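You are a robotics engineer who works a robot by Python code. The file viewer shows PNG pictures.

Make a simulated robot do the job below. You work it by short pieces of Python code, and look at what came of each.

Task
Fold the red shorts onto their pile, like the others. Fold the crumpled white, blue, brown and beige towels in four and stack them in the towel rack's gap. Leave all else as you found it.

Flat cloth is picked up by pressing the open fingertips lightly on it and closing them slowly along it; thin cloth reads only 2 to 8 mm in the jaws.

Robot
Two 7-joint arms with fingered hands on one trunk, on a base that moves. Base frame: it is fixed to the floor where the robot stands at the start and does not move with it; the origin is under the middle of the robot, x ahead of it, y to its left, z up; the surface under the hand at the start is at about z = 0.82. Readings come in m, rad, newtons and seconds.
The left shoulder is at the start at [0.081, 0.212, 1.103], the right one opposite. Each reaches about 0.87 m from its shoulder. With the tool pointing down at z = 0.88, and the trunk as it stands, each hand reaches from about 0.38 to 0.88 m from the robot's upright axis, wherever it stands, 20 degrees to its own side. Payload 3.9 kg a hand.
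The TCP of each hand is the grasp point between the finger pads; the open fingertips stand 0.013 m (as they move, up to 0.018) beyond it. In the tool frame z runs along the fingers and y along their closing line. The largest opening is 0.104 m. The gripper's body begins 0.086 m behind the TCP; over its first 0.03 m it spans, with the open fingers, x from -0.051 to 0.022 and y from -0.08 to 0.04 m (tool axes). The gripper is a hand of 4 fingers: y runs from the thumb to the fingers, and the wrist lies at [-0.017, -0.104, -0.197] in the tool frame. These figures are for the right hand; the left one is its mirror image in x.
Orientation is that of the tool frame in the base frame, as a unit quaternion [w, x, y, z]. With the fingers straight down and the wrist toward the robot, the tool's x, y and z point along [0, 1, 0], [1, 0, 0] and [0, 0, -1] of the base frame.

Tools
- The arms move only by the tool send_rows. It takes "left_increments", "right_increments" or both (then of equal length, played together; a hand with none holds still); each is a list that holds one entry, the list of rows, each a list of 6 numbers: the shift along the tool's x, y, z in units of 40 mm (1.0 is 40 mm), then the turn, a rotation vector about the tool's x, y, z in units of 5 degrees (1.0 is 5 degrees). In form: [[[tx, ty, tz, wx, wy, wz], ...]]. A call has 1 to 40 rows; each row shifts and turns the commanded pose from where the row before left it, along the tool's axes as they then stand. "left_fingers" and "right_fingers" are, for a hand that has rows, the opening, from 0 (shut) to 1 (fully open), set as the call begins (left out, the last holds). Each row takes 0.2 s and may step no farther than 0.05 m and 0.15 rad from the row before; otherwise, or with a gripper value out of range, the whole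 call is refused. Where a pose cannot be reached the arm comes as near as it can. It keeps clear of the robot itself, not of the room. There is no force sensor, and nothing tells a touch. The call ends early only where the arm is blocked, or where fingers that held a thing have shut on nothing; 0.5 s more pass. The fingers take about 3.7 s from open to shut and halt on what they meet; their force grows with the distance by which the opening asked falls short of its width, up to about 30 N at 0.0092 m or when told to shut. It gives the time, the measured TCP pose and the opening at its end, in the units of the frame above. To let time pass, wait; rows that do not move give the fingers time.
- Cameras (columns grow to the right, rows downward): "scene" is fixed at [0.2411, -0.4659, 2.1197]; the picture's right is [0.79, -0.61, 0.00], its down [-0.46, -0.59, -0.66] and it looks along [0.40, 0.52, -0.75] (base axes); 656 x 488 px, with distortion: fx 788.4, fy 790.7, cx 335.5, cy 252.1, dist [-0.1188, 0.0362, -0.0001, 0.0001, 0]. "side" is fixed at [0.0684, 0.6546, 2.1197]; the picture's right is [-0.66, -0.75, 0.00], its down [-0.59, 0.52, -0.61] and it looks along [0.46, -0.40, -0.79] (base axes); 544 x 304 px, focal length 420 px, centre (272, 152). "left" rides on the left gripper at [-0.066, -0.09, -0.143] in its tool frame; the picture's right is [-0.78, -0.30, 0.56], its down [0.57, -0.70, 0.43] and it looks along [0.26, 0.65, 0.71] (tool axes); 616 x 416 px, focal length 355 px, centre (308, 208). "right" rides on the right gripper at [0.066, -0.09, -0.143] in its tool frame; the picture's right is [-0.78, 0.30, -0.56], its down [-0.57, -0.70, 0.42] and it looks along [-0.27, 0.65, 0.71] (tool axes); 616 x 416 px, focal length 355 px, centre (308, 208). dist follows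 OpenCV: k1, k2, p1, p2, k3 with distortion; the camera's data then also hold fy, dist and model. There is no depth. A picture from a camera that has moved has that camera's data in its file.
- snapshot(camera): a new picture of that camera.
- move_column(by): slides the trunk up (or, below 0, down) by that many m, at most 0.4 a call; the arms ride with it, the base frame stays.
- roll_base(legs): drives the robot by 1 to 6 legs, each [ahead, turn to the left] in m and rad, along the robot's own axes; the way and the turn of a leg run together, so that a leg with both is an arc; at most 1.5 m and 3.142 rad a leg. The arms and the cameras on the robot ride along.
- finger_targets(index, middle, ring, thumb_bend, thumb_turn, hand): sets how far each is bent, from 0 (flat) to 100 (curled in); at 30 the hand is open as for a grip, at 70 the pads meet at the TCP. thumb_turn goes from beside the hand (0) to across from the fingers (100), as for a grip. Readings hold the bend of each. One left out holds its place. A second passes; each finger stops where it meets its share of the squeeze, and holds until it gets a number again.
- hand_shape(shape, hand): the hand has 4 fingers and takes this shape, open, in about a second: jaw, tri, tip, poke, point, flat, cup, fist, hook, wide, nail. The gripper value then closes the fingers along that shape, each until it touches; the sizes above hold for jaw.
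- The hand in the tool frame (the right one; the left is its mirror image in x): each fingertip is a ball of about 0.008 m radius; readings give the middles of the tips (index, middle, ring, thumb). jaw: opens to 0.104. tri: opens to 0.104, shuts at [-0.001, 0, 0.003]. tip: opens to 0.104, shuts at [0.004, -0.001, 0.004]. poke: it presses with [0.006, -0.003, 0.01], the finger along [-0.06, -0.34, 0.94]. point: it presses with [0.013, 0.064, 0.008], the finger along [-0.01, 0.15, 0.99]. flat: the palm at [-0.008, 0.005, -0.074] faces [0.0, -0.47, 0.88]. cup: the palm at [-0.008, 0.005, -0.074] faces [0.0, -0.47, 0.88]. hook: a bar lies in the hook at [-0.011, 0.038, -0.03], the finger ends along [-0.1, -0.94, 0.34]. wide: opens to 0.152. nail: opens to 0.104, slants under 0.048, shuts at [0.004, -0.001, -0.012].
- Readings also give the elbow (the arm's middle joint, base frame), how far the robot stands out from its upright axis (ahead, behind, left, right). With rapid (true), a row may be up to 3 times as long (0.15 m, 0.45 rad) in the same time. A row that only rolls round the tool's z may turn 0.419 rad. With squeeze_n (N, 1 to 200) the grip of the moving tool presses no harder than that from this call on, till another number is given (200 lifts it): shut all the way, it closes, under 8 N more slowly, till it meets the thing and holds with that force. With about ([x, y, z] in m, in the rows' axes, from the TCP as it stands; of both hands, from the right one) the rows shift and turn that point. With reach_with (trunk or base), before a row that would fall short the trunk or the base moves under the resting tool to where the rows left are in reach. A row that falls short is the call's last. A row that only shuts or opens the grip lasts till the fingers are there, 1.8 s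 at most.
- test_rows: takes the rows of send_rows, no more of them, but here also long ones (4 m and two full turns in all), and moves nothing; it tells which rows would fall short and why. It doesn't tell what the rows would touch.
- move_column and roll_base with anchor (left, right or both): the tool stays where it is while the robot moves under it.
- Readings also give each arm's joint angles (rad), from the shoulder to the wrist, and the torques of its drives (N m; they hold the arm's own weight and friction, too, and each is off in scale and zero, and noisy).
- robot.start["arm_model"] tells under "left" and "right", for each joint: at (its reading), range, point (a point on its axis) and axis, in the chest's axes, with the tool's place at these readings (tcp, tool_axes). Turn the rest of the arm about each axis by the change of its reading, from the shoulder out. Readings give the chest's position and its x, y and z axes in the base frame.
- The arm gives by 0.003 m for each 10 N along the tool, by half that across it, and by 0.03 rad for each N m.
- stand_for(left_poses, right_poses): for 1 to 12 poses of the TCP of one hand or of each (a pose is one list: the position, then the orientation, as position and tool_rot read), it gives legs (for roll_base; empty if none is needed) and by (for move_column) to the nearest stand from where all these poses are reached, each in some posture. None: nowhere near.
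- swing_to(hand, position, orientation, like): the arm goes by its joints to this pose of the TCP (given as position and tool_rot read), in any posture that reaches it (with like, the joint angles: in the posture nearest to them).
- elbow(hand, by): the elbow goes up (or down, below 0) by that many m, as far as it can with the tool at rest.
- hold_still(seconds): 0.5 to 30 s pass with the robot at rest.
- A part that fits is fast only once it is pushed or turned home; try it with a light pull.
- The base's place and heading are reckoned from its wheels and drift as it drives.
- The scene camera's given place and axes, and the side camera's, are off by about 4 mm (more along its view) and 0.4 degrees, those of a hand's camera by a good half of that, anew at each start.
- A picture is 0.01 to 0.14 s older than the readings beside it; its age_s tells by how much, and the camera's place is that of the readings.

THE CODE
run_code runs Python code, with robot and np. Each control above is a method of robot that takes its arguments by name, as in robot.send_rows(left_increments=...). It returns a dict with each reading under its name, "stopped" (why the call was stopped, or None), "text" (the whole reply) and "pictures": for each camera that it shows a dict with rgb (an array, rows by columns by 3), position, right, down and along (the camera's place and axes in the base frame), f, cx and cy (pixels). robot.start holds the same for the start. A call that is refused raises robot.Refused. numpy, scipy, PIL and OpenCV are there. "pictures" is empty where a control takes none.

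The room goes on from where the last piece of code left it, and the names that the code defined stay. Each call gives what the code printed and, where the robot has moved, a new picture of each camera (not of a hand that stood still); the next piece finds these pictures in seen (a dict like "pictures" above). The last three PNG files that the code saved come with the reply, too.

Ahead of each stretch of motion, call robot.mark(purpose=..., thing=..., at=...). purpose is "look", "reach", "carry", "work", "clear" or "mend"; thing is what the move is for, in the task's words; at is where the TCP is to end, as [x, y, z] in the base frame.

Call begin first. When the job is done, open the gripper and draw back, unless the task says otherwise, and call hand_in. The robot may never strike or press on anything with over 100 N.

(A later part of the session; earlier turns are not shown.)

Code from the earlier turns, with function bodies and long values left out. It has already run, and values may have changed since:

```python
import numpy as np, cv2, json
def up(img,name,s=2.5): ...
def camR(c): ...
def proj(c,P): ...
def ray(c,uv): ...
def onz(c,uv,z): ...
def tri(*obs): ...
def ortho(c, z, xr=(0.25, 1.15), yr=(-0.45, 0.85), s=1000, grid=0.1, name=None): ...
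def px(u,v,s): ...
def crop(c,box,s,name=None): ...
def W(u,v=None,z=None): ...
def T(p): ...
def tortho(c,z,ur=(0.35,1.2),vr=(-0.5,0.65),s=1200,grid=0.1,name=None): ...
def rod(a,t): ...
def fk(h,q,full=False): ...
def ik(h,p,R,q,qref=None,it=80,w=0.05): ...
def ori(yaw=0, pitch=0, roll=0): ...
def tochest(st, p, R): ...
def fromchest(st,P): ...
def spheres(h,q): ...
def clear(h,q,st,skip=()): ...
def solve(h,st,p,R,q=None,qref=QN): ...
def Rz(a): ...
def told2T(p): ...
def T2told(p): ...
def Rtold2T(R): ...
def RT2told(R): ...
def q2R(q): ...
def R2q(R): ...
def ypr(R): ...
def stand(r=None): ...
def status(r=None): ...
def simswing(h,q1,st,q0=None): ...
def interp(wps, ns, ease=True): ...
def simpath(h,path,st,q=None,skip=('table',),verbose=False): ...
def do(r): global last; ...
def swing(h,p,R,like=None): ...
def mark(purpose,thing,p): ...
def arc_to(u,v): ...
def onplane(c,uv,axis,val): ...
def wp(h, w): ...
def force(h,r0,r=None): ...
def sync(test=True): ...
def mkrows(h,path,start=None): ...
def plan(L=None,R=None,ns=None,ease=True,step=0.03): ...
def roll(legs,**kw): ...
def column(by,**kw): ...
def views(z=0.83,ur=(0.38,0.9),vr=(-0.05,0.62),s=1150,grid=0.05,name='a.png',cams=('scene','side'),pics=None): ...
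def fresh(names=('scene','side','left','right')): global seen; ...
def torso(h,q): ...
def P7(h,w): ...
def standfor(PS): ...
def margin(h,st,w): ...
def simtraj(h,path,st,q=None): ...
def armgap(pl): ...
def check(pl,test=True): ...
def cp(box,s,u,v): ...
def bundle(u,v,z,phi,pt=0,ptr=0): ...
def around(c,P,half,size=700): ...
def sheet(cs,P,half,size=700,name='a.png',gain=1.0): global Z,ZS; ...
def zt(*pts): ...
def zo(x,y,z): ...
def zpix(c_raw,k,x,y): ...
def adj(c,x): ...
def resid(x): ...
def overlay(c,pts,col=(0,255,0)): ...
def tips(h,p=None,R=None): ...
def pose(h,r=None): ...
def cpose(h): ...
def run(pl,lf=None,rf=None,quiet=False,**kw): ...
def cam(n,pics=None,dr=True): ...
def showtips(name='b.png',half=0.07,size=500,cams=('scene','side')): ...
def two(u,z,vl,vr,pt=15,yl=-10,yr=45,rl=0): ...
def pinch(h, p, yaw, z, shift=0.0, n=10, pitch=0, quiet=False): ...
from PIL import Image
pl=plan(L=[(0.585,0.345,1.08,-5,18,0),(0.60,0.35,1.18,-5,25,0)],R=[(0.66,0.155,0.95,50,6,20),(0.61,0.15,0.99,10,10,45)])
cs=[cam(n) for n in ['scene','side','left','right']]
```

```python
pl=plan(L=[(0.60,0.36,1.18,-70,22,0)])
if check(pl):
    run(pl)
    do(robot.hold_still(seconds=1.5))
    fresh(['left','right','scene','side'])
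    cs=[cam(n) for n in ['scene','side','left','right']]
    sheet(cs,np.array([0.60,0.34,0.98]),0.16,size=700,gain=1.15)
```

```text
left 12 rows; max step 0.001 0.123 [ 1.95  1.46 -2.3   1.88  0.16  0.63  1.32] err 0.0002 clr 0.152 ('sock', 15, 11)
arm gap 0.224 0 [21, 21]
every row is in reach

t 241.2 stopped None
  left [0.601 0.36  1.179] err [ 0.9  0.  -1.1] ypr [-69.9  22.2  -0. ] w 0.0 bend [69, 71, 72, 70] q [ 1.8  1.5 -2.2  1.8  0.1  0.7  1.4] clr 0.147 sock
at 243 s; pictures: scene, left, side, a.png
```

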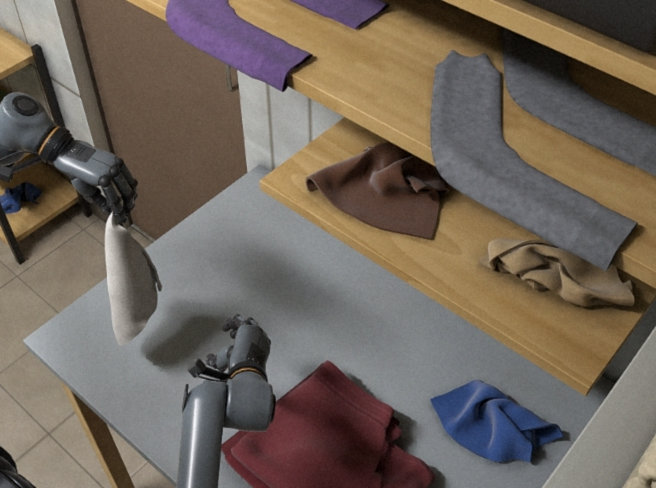

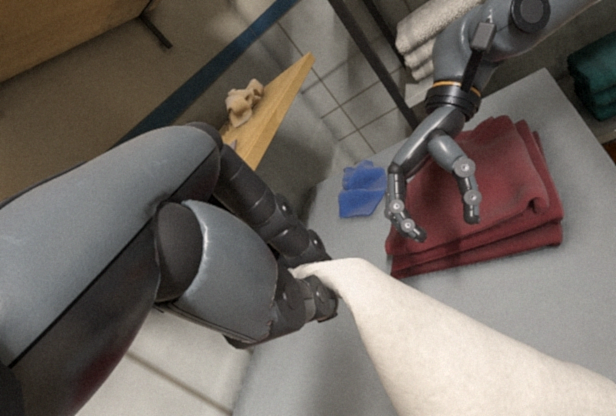

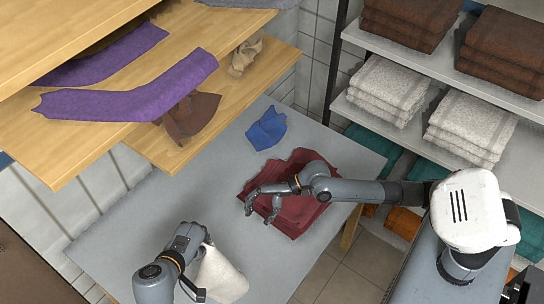

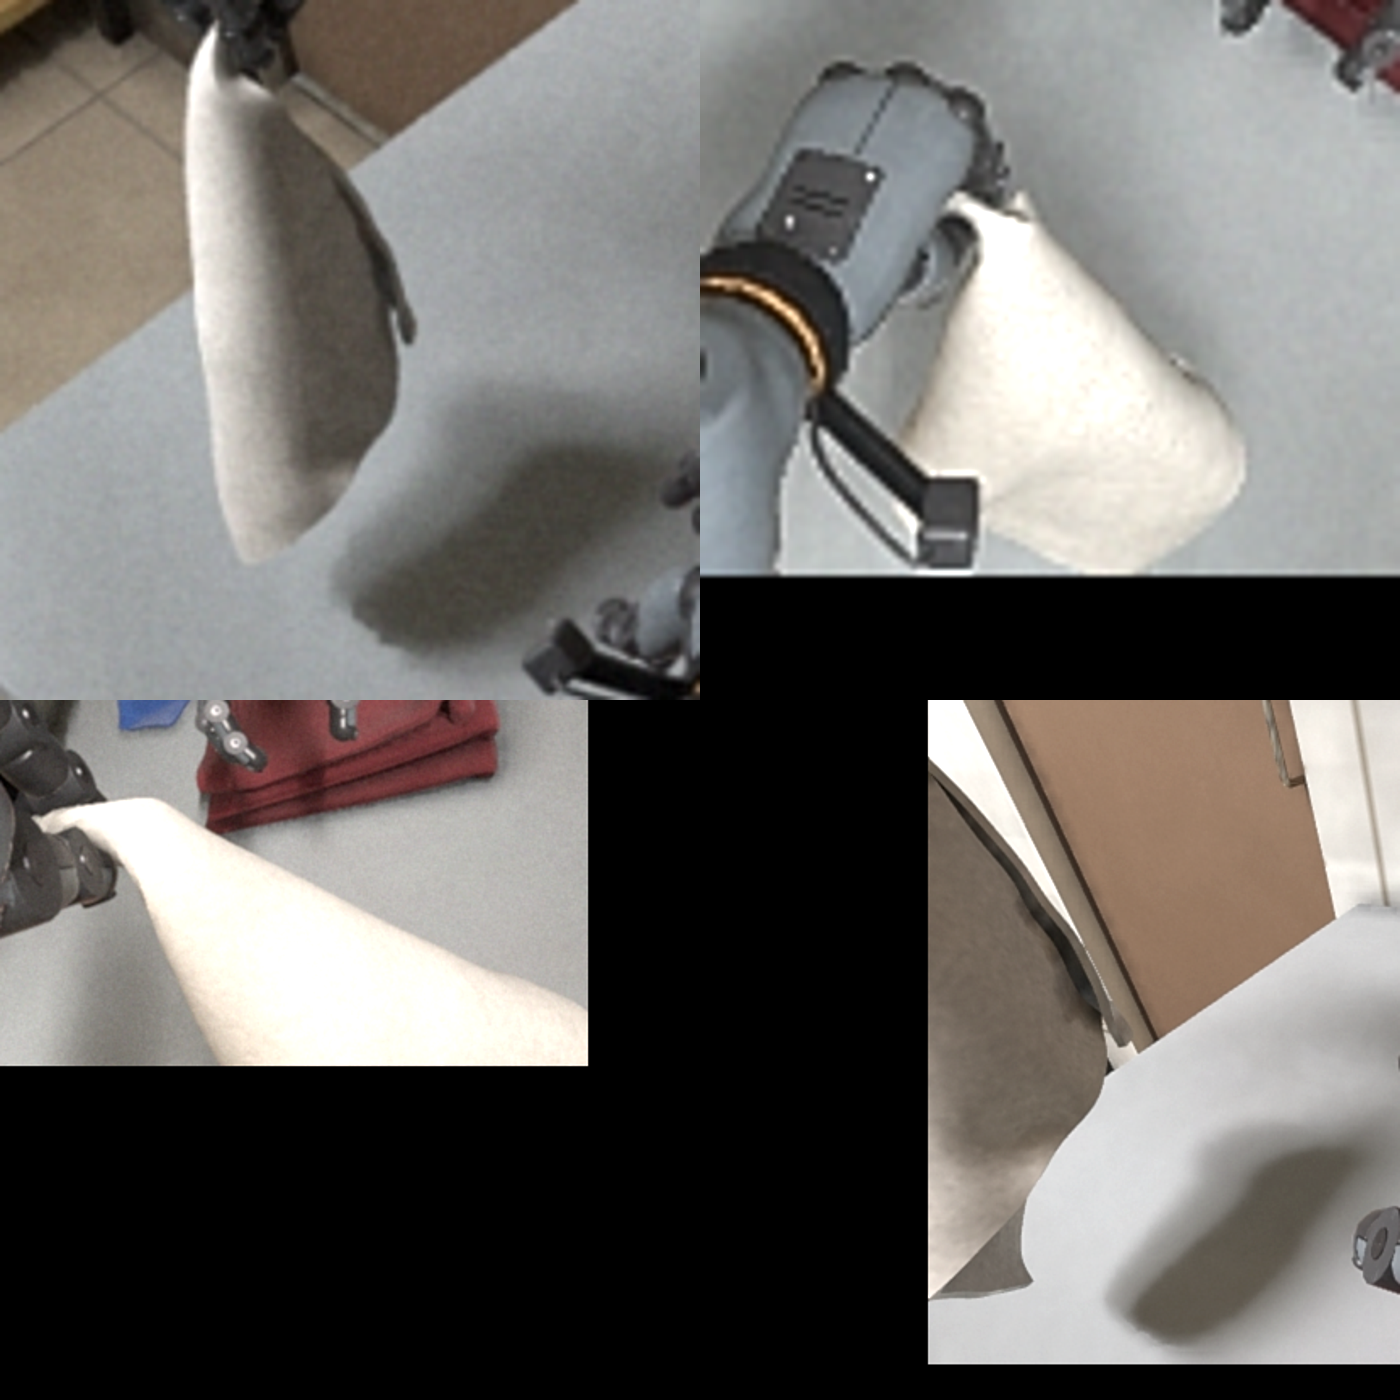

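```python
print(zt((412,343),(1125,1045)), zt((412,343),(1180,358),(1125,1045)))
C=zt((412,343),(1125,1045))[0]
fresh(['left','right','scene','side'])
cs=[cam(n) for n in ['scene','side','left','right']]
sheet([cs[0],cs[1],cs[3]],C+np.array([0,0,0.02]),0.08,size=700,gain=1.4)
```

```text
(array([0.631, 0.34 , 0.962]), array([0.001, 0.001])) (array([0.593, 0.303, 0.99 ]), array([0.025, 0.039, 0.02 ]))
at 243 s; pictures: a.png
```

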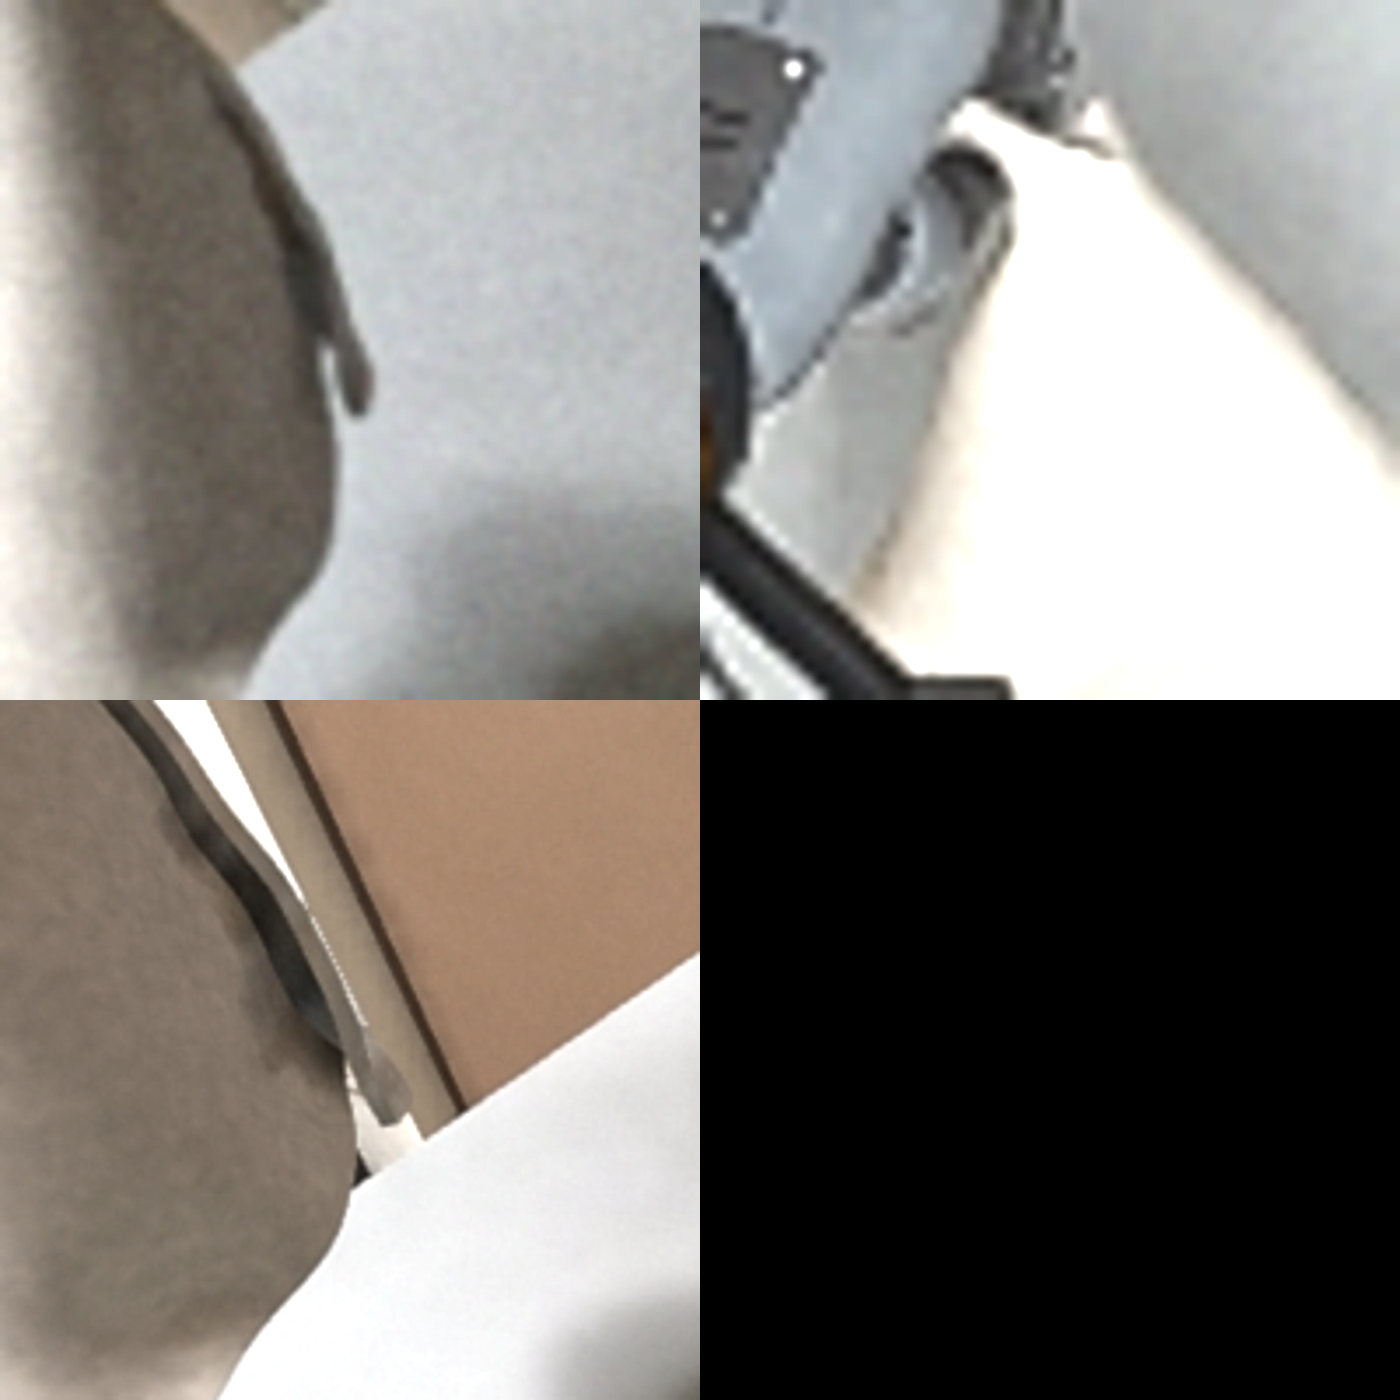

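```python
views(0.965,(0.48,0.70),(0.24,0.46),1900,0.02,cams=['scene','side','right','left'])
views(0.823,(0.45,0.85),(0.10,0.50),1500,0.05,cams=['scene','right'],name='b.png')
```

```text
at 243 s; pictures: a.png, b.png
```

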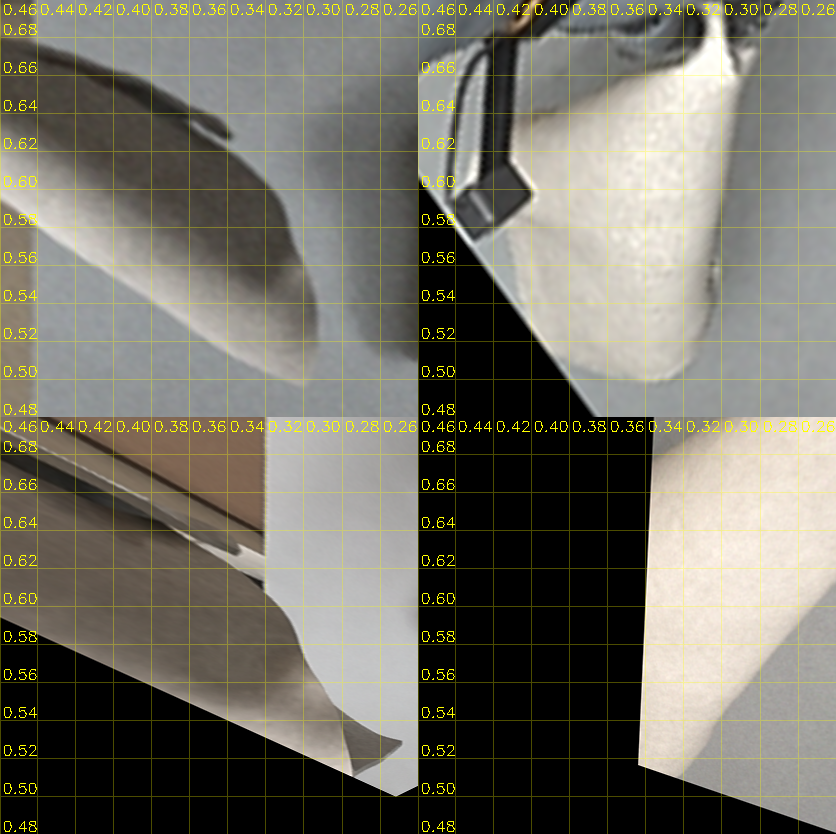

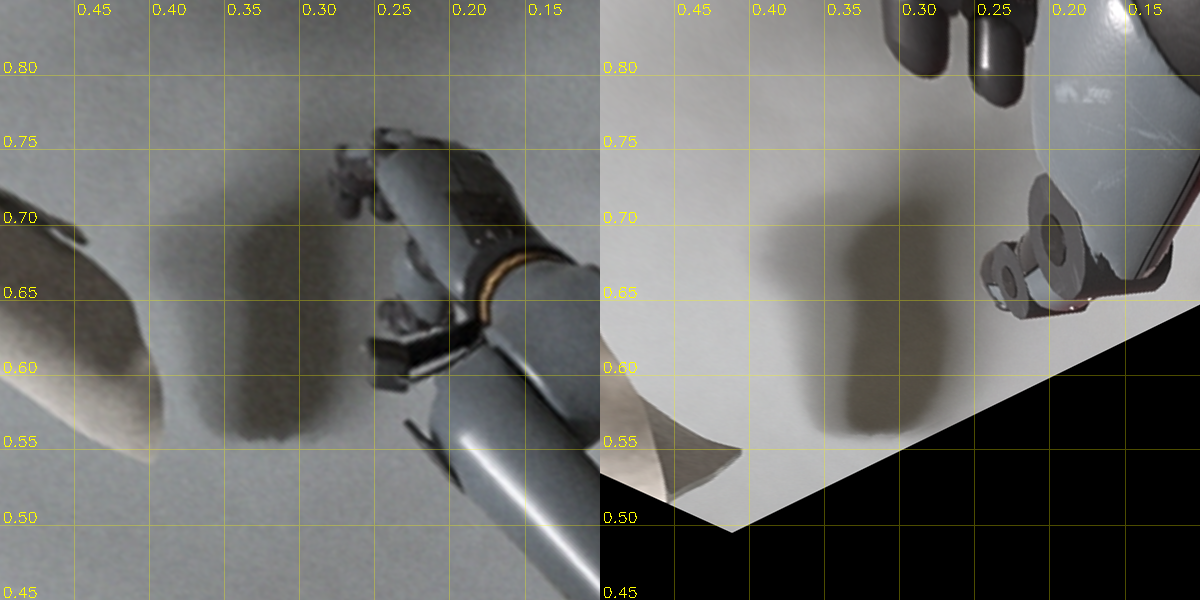

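```python
pl=plan(R=[(0.635,0.24,0.995,12,3,50),(0.641,0.305,0.988,12,0,50)],step=0.025)
if check(pl):
    mark('mend','white towel',(0.650,0.367,0.98))
    run(pl,rf=0.3)
    fresh(['left','right','scene','side'])
    cs=[cam(n) for n in ['scene','side','left','right']]
    sheet([cs[0],cs[1],cs[3]],np.array([0.63,0.33,0.98]),0.07,size=650,gain=1.3)
    print(tips('right'))
```

```text
right 7 rows; max step 0.027 0.048 [ 0.37  0.29 -0.61  1.69  0.69 -0.79  0.84] err 0.0 clr 0.145 ('low', 20, 4)
arm gap 0.142 6 [20, 21]
every row is in reach

t 244.8 stopped None
  right [0.641 0.305 0.989] err [0.3 0.5 0.6] ypr [12.   0.2 50. ] w 0.0296 bend [58, 58, 58, 59] q [ 0.4  0.3 -0.6  1.7  0.7 -0.8  0.8] clr 0.144 low
[[0.661 0.319 0.993]
 [0.664 0.306 0.978]
 [0.669 0.291 0.964]
 [0.617 0.302 0.986]]
at 245 s; pictures: scene, right, side, a.png
```

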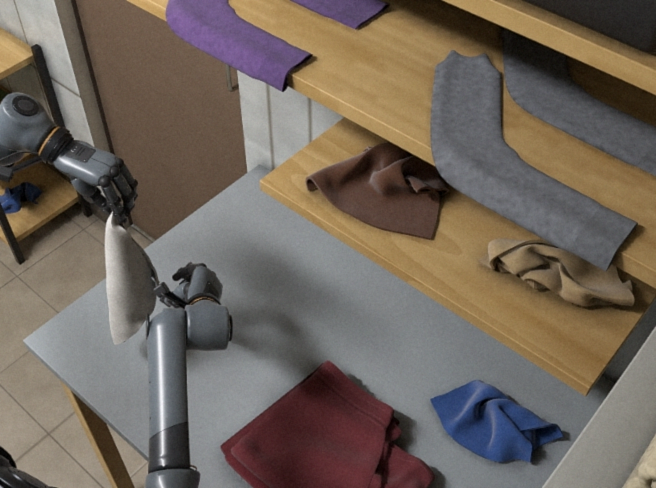

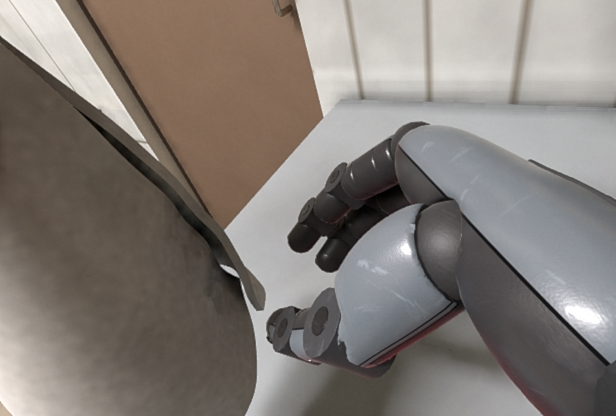

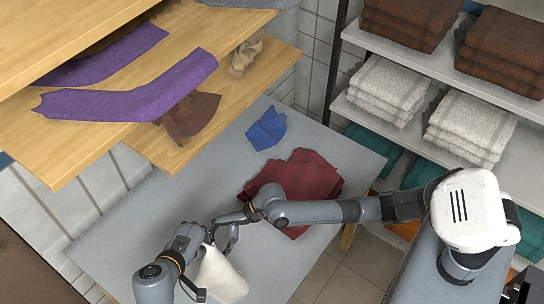

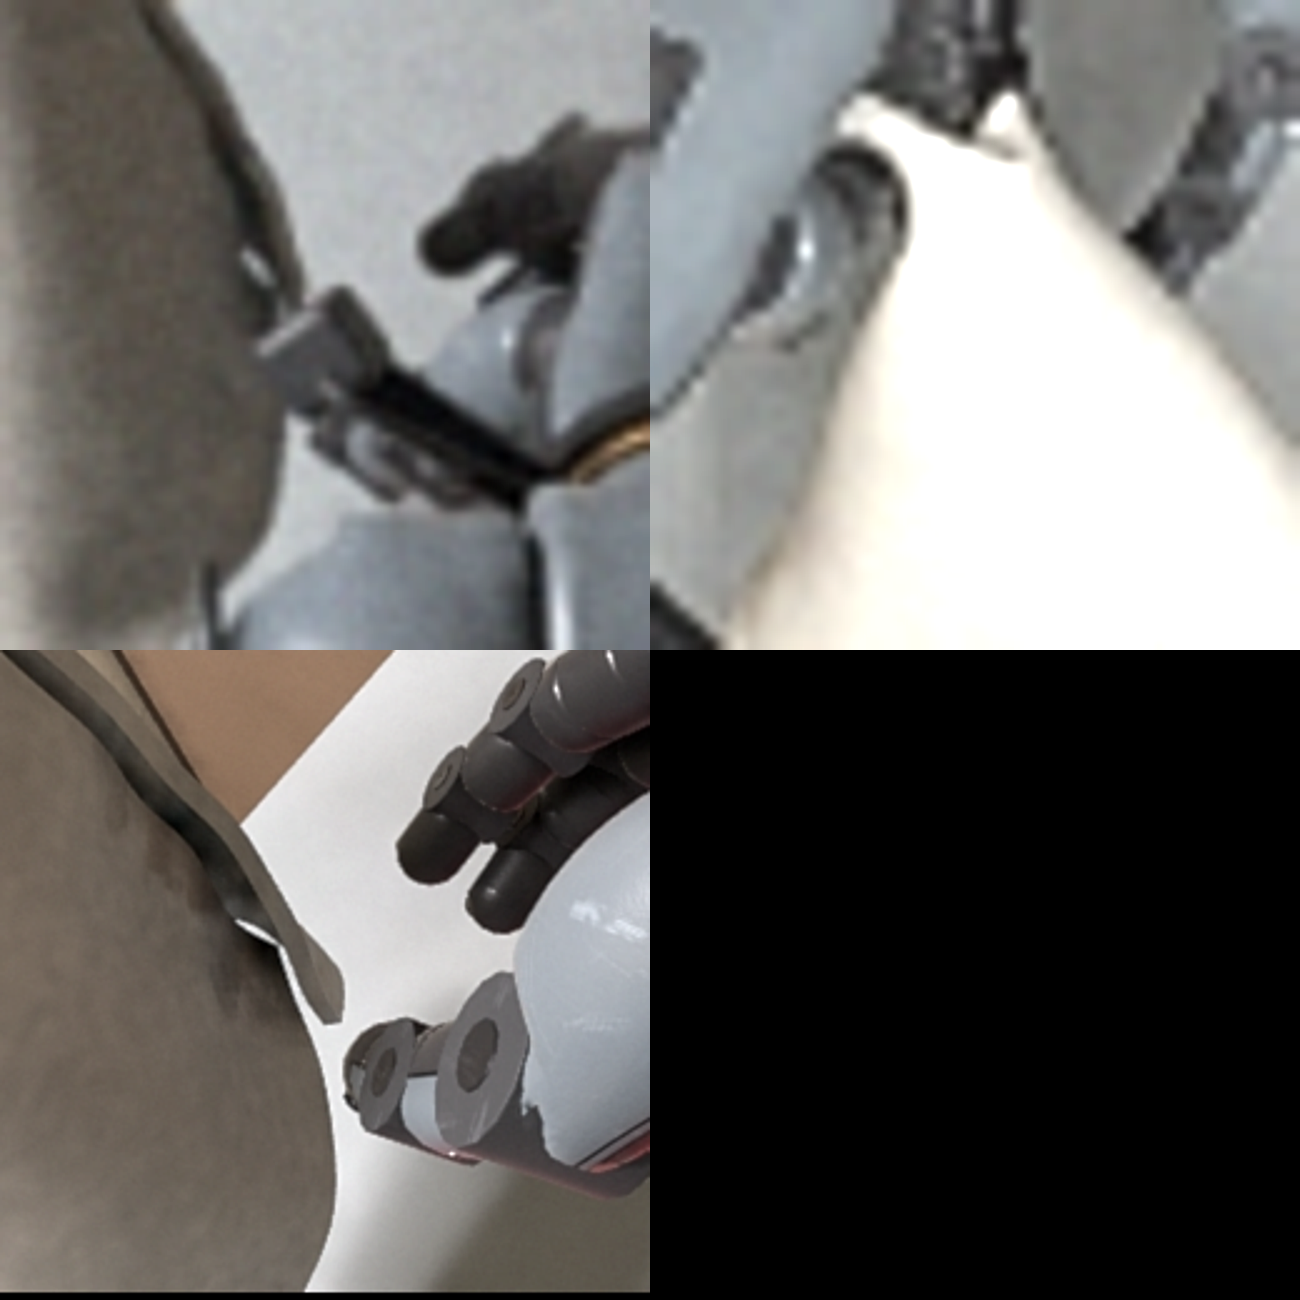

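```python
print(zt((1008,95),(335,1022)))
print(onplane(cs[3],(260,311),1,0.34), onplane(cs[3],(260,311),1,0.33))
pl=plan(R=[(0.641,0.335,0.985,12,0,50),(0.646,0.362,0.981,12,0,50)],ns=[3,3])
if check(pl):
    run(pl)
    fresh(['left','right','scene','side'])
    cs=[cam(n) for n in ['scene','side','left','right']]
    sheet([cs[0],cs[3]],np.array([0.635,0.35,0.98]),0.06,size=650,gain=1.3)
```

```text
(array([0.628, 0.3  , 1.022]), array([0.02, 0.02]))
[0.629 0.34  0.954] [0.624 0.33  0.969]
right 6 rows; max step 0.011 0.000 [ 0.44  0.15 -0.66  1.54  0.58 -0.75  0.89] err 0.0001 clr 0.146 ('low', 20, 0)
arm gap 0.111 5 [20, 21]
every row is in reach

t 247.0 stopped None
  right [0.646 0.363 0.981] err [0.4 1.2 0.2] ypr [12.   0.2 50. ] w 0.0296 bend [58, 58, 58, 59] q [ 0.5  0.2 -0.7  1.5  0.6 -0.7  1. ] clr 0.153 low
at 248 s; pictures: scene, right, side, a.png
```

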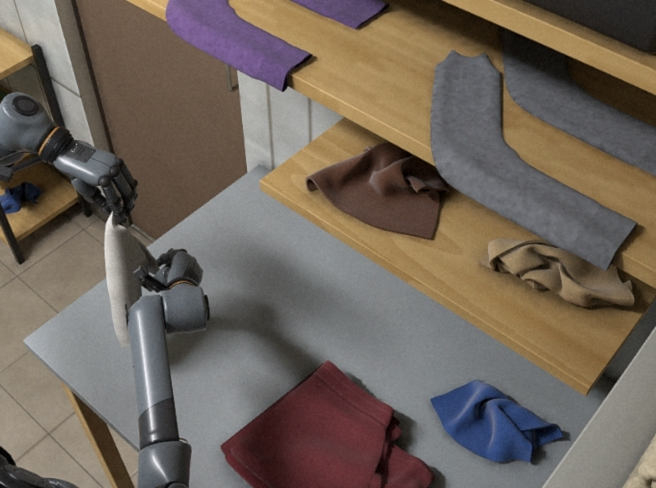

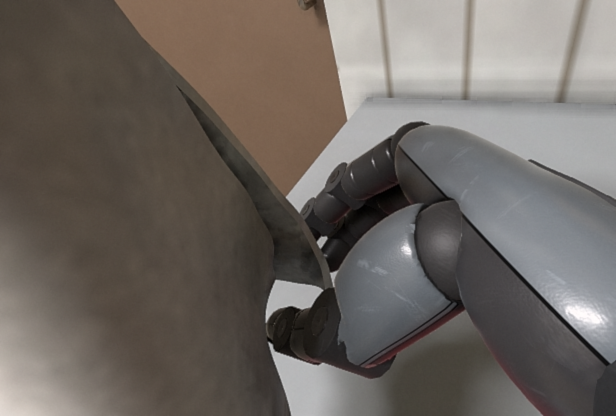

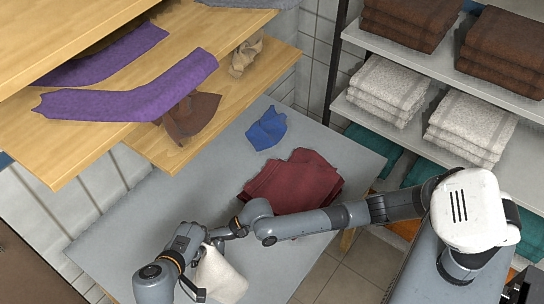

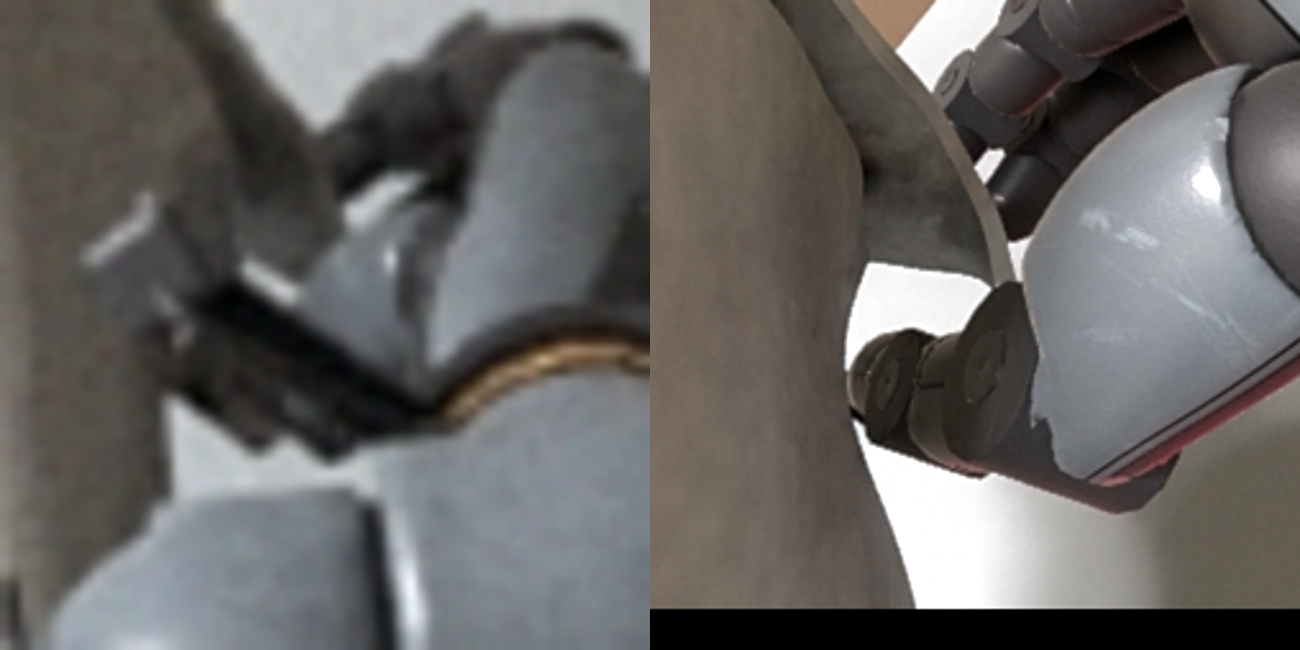

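```python
print('corner',zt((305,300),(995,283)))
print('lower edge',zt((243,258),(868,262)))
cr=cs[3]
for P in [(0.631,0.34,0.962),pose('right')[0]]+list(tips('right')): print(np.round(P,3),np.round(proj(cr,np.array(P)),0))
for uv in [(330,289),(300,282),(274,279),(305,225)]:
    print(uv,[onplane(cr,uv,0,u) for u in (0.63,0.64,0.65,0.66)])
```

```text
corner (array([0.619, 0.326, 1.028]), array([0.002, 0.002]))
lower edge (array([0.63 , 0.365, 0.998]), array([0.001, 0.001]))
[0.631 0.34  0.962] [338. 339.]
[0.646 0.363 0.981] [304. 277.]
[0.666 0.376 0.986] [299. 237.]
[0.669 0.364 0.971] [327. 256.]
[0.674 0.348 0.957] [359. 272.]
[0.622 0.36  0.978] [286. 323.]
(330, 289) [array([0.63 , 0.333, 1.01 ]), array([0.64 , 0.343, 0.991]), array([0.65 , 0.352, 0.972]), array([0.66 , 0.362, 0.952])]
(300, 282) [array([0.63 , 0.348, 1.007]), array([0.64 , 0.36 , 0.988]), array([0.65 , 0.372, 0.968]), array([0.66 , 0.384, 0.948])]
(274, 279) [array([0.63 , 0.364, 1.002]), array([0.64 , 0.378, 0.981]), array([0.65 , 0.393, 0.96 ]), array([0.66 , 0.407, 0.94 ])]
(305, 225) [array([0.63 , 0.335, 1.046]), array([0.64 , 0.344, 1.032]), array([0.65 , 0.354, 1.019]), array([0.66 , 0.363, 1.006])]
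at 248 s; pictures: none, as the robot has not moved
```

```python
fresh(['left','right','scene','side'])
cs=[cam(n) for n in ['scene','side','left','right']]
cs2=[overlay(c,[np.array([0.654,0.356,0.965]),np.array([0.63,0.333,1.01])]) for c in cs]
print(type(cs2[0]))
sheet(cs,np.array([0.635,0.35,0.99]),0.07,size=700,gain=1.5)
import cv2
im=cv2.imread('a.png')
print([ (proj(c,np.array([0.654,0.356,0.965])),proj(c,np.array([0.63,0.333,1.01]))) for c in cs])
```

```text
<class 'dict'>
[(array([164.096, 277.592]), array([158.704, 275.906])), (array([200.634, 264.242]), array([210.437, 256.371])), (array([421.691, 438.684]), array([420.913, 383.905])), (array([329.685, 287.774]), array([331.099, 289.362]))]
at 248 s; pictures: a.png
```

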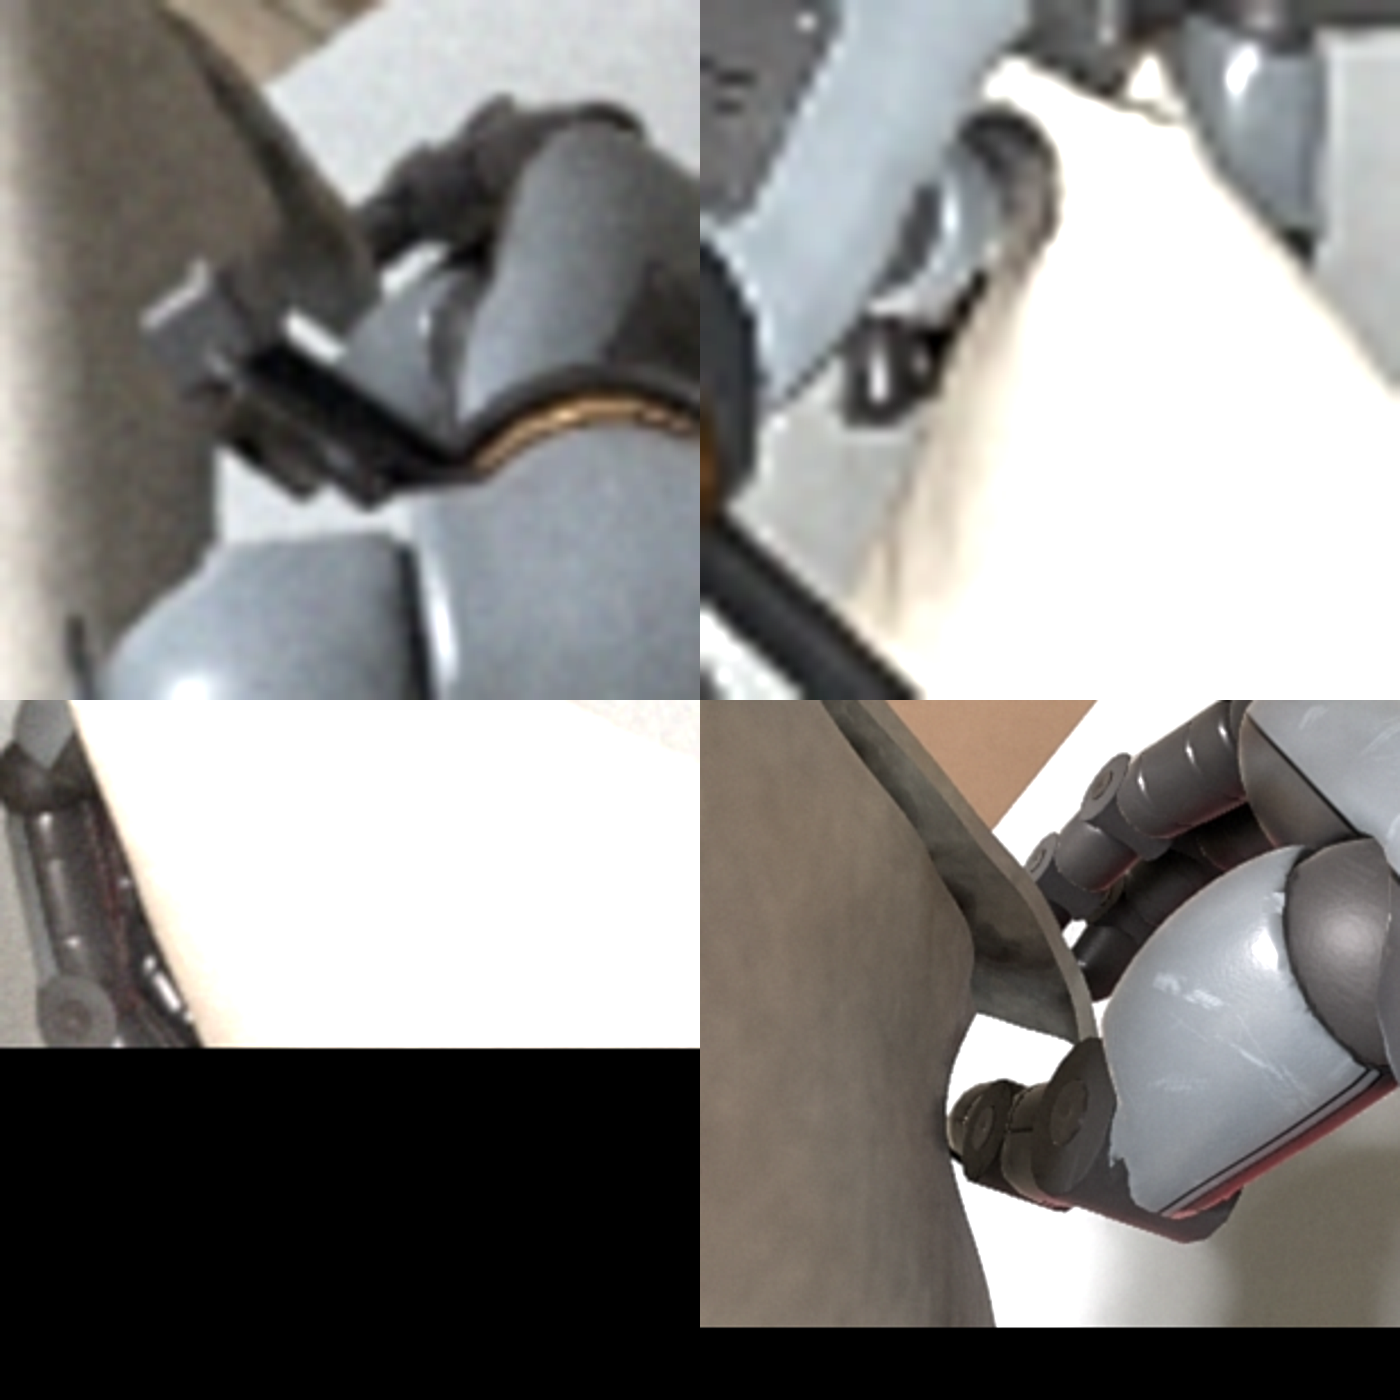

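```python
def match(A,B,n=6):
    A=np.array(A,float);B=np.array(B,float)
    Bs=np.concatenate([np.linspace(B[i],B[i+1],25) for i in range(len(B)-1)])
    As=np.concatenate([np.linspace(A[i],A[i+1],n) for i in range(len(A)-1)])
    for a in As:
        r=[zt(tuple(a),tuple(b)) for b in Bs]
        k=int(np.argmin([x[1].max() for x in r]))
        print(a.round(),Bs[k].round(),r[k])
match([(287,315),(345,345)],[(975,1012),(1080,1042)],4)
print()
match([(250,100),(340,215),(378,290)],[(890,700),(1030,880),(1070,945),(1095,1035)],3)
```

```text
[287. 315.] [1023. 1026.] (array([0.601, 0.313, 1.065]), array([0., 0.]))
[306. 325.] [1049. 1033.] (array([0.605, 0.316, 1.056]), array([0., 0.]))
[326. 335.] [1071. 1040.] (array([0.61 , 0.318, 1.047]), array([0., 0.]))
[345. 345.] [1080. 1042.] (array([0.617, 0.323, 1.034]), array([0., 0.]))

[250. 100.] [890. 700.] (array([0.625, 0.345, 1.081]), array([0.003, 0.003]))
[295. 158.] [942. 768.] (array([0.623, 0.335, 1.074]), array([0., 0.]))
[340. 215.] [1018.  865.] (array([0.629, 0.335, 1.052]), array([0., 0.]))
[340. 215.] [1018.  865.] (array([0.629, 0.335, 1.052]), array([0., 0.]))
[359. 252.] [1052.  915.] (array([0.631, 0.334, 1.041]), array([0., 0.]))
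[378. 290.] [1075.  964.] (array([0.633, 0.335, 1.026]), array([0., 0.]))
at 248 s; pictures: none, as the robot has not moved
```

```python
old=cam('right')
run(plan(R=[(0.646,0.364,0.998,12,0,50)],ns=[3]))
fresh(['right','scene'])
cr=cam('right')
Image.fromarray(np.concatenate([crop(old,(200,170,400,380),3) ,crop(cr,(200,170,400,380),3)],axis=1)).save('a.png') if isinstance(crop(old,(200,170,400,380),3),np.ndarray) else print(type(crop(old,(200,170,400,380),3)))
```

```text
t 249.4 stopped None
  right [0.646 0.364 0.999] err [0.2 0.2 0.7] ypr [12.   0.3 50.1] w 0.0296 bend [58, 58, 58, 59] q [ 0.5  0.2 -0.7  1.6  0.6 -0.7  1. ] clr 0.145 low
<class 'PIL.Image.Image'>
at 250 s; pictures: scene, right, side
```

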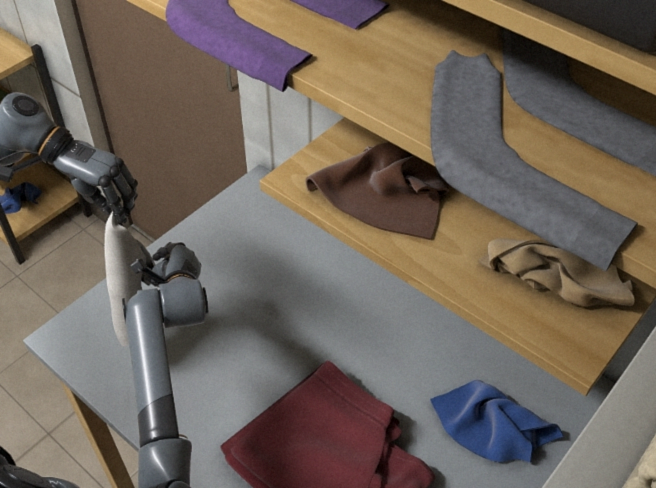

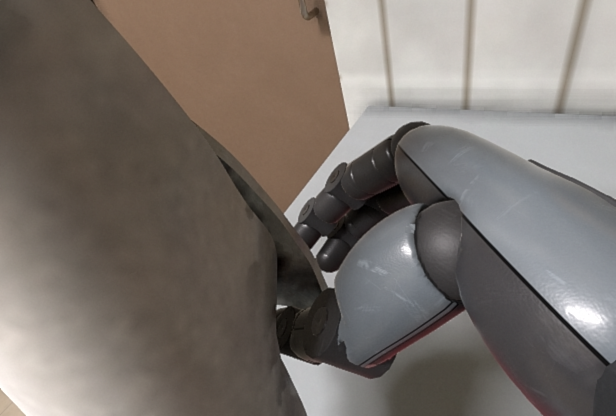

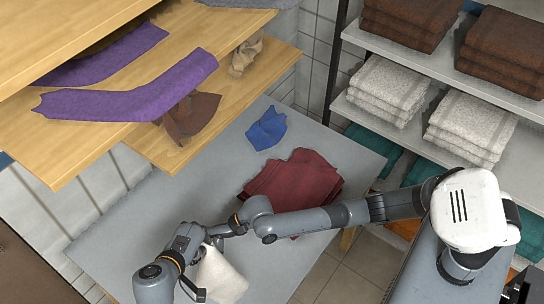

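```python
run(plan(R=[(0.636,0.362,0.999,12,0,50),(0.635,0.362,0.999,12,0,50)],ns=[6,2],ease=False),rf=0)
run(plan(R=[(0.655,0.325,1.005,12,0,50)],ns=[4]))
fresh(['right','scene','side','left'])
cs=[cam(n) for n in ['scene','side','left','right']]
sheet([cs[0],cs[3]],np.array([0.645,0.335,1.005]),0.07,size=700,gain=1.3)
```

```text
t 253.3 stopped None
  right [0.636 0.361 0.999] err [ 0.7 -0.5 -0.5] ypr [12.   0.2 50. ] w 0.0 bend [69, 70, 72, 70] q [ 0.5  0.2 -0.7  1.6  0.6 -0.8  1. ] clr 0.153 low
t 254.6 stopped None
  right [0.656 0.326 1.006] err [0.6 0.5 0.7] ypr [12.2  0.2 50.1] w 0.0 bend [69, 70, 72, 70] q [ 0.5  0.3 -0.7  1.6  0.7 -0.8  0.9] clr 0.125 low
at 255 s; pictures: scene, right, side, a.png
```

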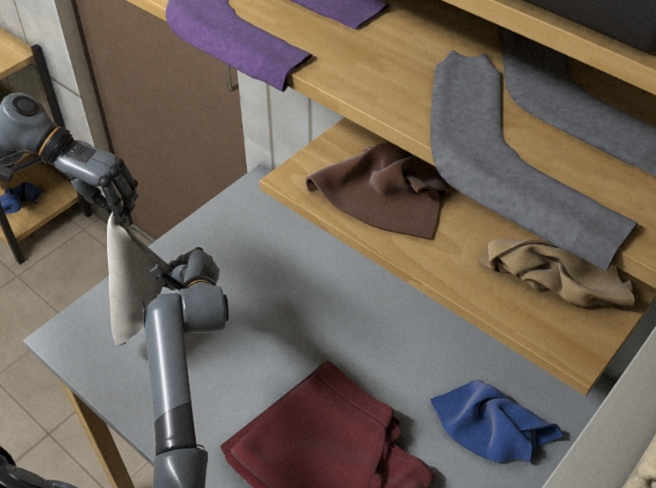

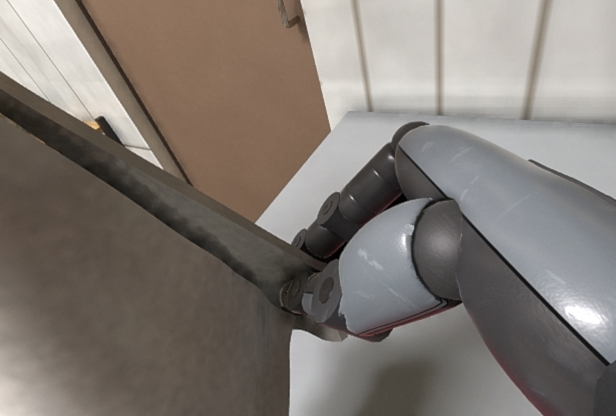

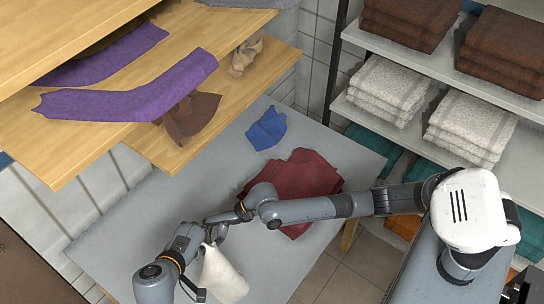

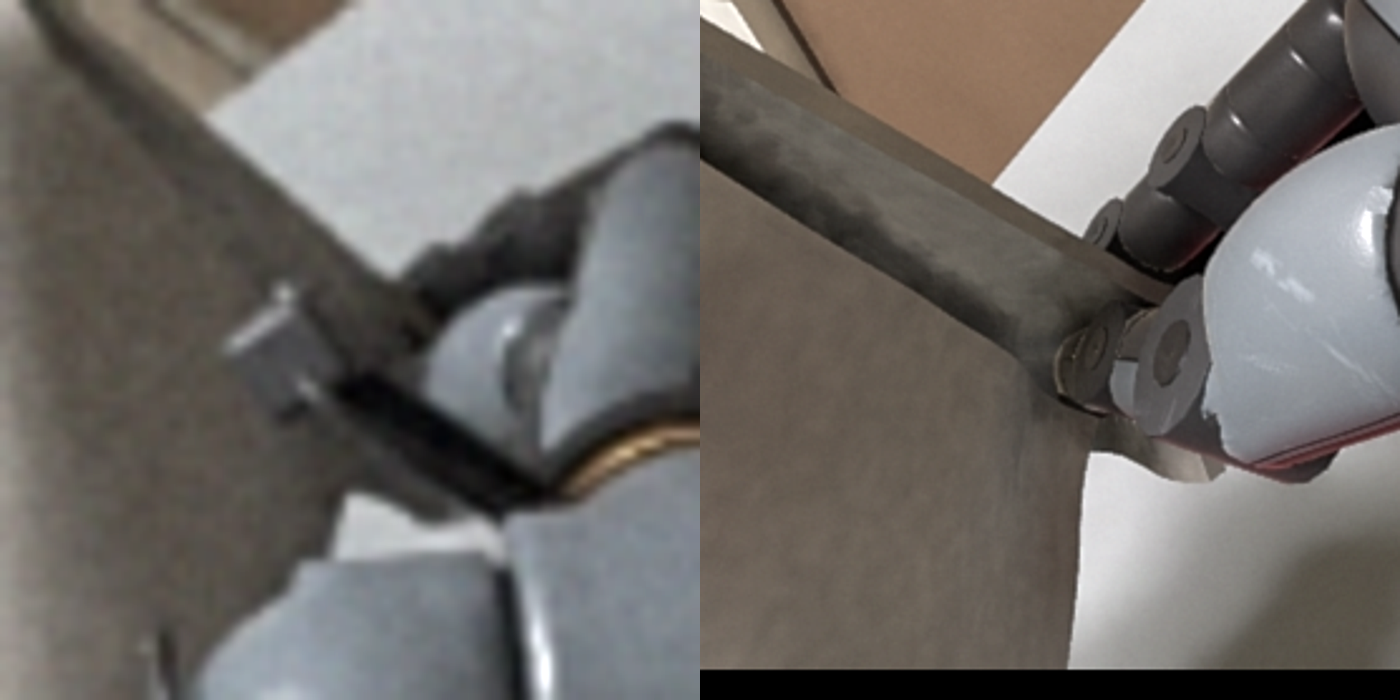

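```python
def arcLR(L0,L1,d0,d1,n=4):
    out=[]
    for k in range(1,n+1):
        s=k/n
        L=np.array(L0)*(1-s)+np.array(L1)*s
        a=np.array(d0);b=np.array(d1)
        d=a/np.linalg.norm(a)*(1-s)+b/np.linalg.norm(b)*s
        d=d/np.linalg.norm(d)*(np.linalg.norm(a)*(1-s)+np.linalg.norm(b)*s)
        out.append((L,L+d))
    return out
L0=cpose('left')[0];R0=cpose('right')[0]
A=arcLR(L0,(0.64,0.40,1.125),R0-L0,(0,-0.183,0))
Ls=[(*A[k][0],-70,22-4*(k+1),0) for k in range(4)]
Rs=[(*A[k][1],12,2*(k+1),50-12.5*(k+1)) for k in range(4)]
pl=plan(L=Ls,R=Rs)
if check(pl):
    mark('work','white towel',(0.64,0.217,1.125))
    run(pl)
    fresh(['right','scene','side','left'])
    cs=[cam(n) for n in ['scene','side','left','right']]
    sheet(cs,np.array([0.64,0.31,1.02]),0.17,size=700)
```

```text
Traceback (most recent call last):
  File "code115", line 15, in <module>
    pl=plan(L=Ls,R=Rs)
  File "code21", line 24, in plan
    d=np.linalg.norm(pts[i+1][0]-pts[i][0]); a=Rot.from_matrix(pts[i][1].T@pts[i+1][1]).magnitude()
                                               ~~~~~~~~~~~~~~~^^^^^^^^^^^^^^^^^^^^^^^^^
ValueError: Expected `matrix` to have shape (3, 3) or (N, 3, 3), got (3,)
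at 255 s; pictures: none, as the robot has not moved
```

```python
print(cpose('left'),pose('left'))
print(Ls[0],Rs[0])
```

```text
(array([0.6 , 0.36, 1.18]), array([[ 0.94 ,  0.317,  0.128],
       [ 0.342, -0.871, -0.352],
       [-0.   ,  0.375, -0.927]])) (array([0.6  , 0.36 , 1.179]), array([[ 0.938,  0.319,  0.133],
       [ 0.346, -0.869, -0.355],
       [ 0.003,  0.379, -0.925]]))
(np.float64(0.6099999999999999), np.float64(0.37), np.float64(1.16625), -70, 18, 0) (np.float64(0.6592219408978512), np.float64(0.2829671083198783), np.float64(1.0096347335068374), 12, 2, 37.5)
at 255 s; pictures: none, as the robot has not moved
```

```python
import types
G=globals()
used={}
def names(co):
    s=set(co.co_names)
    for c in co.co_consts:
        if isinstance(c,types.CodeType): s|=names(c)
    return s
for k,fn in list(G.items()):
    if isinstance(fn,types.FunctionType) and fn.__globals__ is G:
        for nm in names(fn.__code__):
            if nm in G and not isinstance(G[nm],(types.FunctionType,types.ModuleType,type)): used.setdefault(nm,[]).append(k)
for k,v in used.items(): print(k,type(G[k]).__name__,getattr(G[k],'shape',''),v)
```

```text
RT ndarray (3, 3) ['W', 'T', 'Rtold2T', 'RT2told']
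ARM dict  ['fk', 'ik']
r_ dict  ['ik', 'spheres', 'interp', 'mkrows']
R0 ndarray (3,) ['ori', 'ypr']
BOX dict  ['clear']
QN ndarray (7,) ['solve']
DR dict  ['told2T', 'T2told', 'Rtold2T', 'RT2told', '_cam0']
last dict  ['pose', 'stand', 'status', 'simswing', 'simpath', 'do', 'force', 'sync', 'simtraj', 'armgap', 'tips']
HO dict  ['pose', 'cam', 'run', 'cpose', 'f']
robot Robot <function Robot.__getattr__.<locals>.call at 0x7f448e976fc0> ['swing', 'mark', 'check', 'run', 'sync', 'roll', 'column', 'fresh', 'standfor']
CMD dict  ['run', 'sync', 'cpose', 'f']
seen dict  ['fresh', '_cam0']
QU ndarray (7,) ['margin']
QE ndarray (7,) ['margin']
ZS int  ['sheet', 'zt', 'zo', 'zpix']
Z list  ['sheet', 'zt', 'zo', 'zpix']
OBS list  ['resid']
C0 list  ['resid']
FIX dict  ['_cam0']
at 255 s; pictures: none, as the robot has not moved
```

```python
R0=np.array([[0.,1,0],[1,0,0],[0,0,-1]])
err=np.abs(ori(-70,22,0)-cpose('left')[1]).max()+np.abs(ori(12,0,50)-cpose('right')[1]).max()
print(err,ypr(cpose('left')[1]))
assert err<0.01
pl=plan(L=Ls,R=Rs)
if check(pl):
    mark('work','white towel',(0.64,0.217,1.125))
    run(pl)
    fresh(['right','scene','side','left'])
    cs=[cam(n) for n in ['scene','side','left','right']]
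    sheet(cs,np.array([0.64,0.31,1.02]),0.17,size=700)
```

```text
3.885780586188048e-16 [-70.  22.   0.]
left 12 rows; max step 0.008 0.027 [ 1.91  1.24 -2.34  1.59 -0.06  0.72  1.53] err 0.0002 clr 0.126 ('sock', 15, 11)
right 12 rows; max step 0.020 0.085 [ 0.77  0.54 -0.81  2.03  0.33 -1.57  1.  ] err 0.0 clr 0.108 ('low', 19, 5)
arm gap 0.103 11 [20, 20]
every row is in reach

t 262.1 stopped None
  left [0.64  0.396 1.125] err [ 0.3 -4.1  0.5] ypr [-70.1   6.4  -0.3] w 0.0 bend [67, 71, 72, 70] q [ 1.8  1.3 -2.2  1.5 -0.2  0.8  1.6] clr 0.121 sock
  right [0.639 0.22  1.125] err [-0.5  2.5 -0.1] ypr [11.8  8.2  0.3] w 0.0 bend [68, 71, 72, 70] q [ 0.8  0.5 -0.8  2.   0.3 -1.6  1. ] clr 0.136 low
at 263 s; pictures: scene, right, left, side, a.png
```

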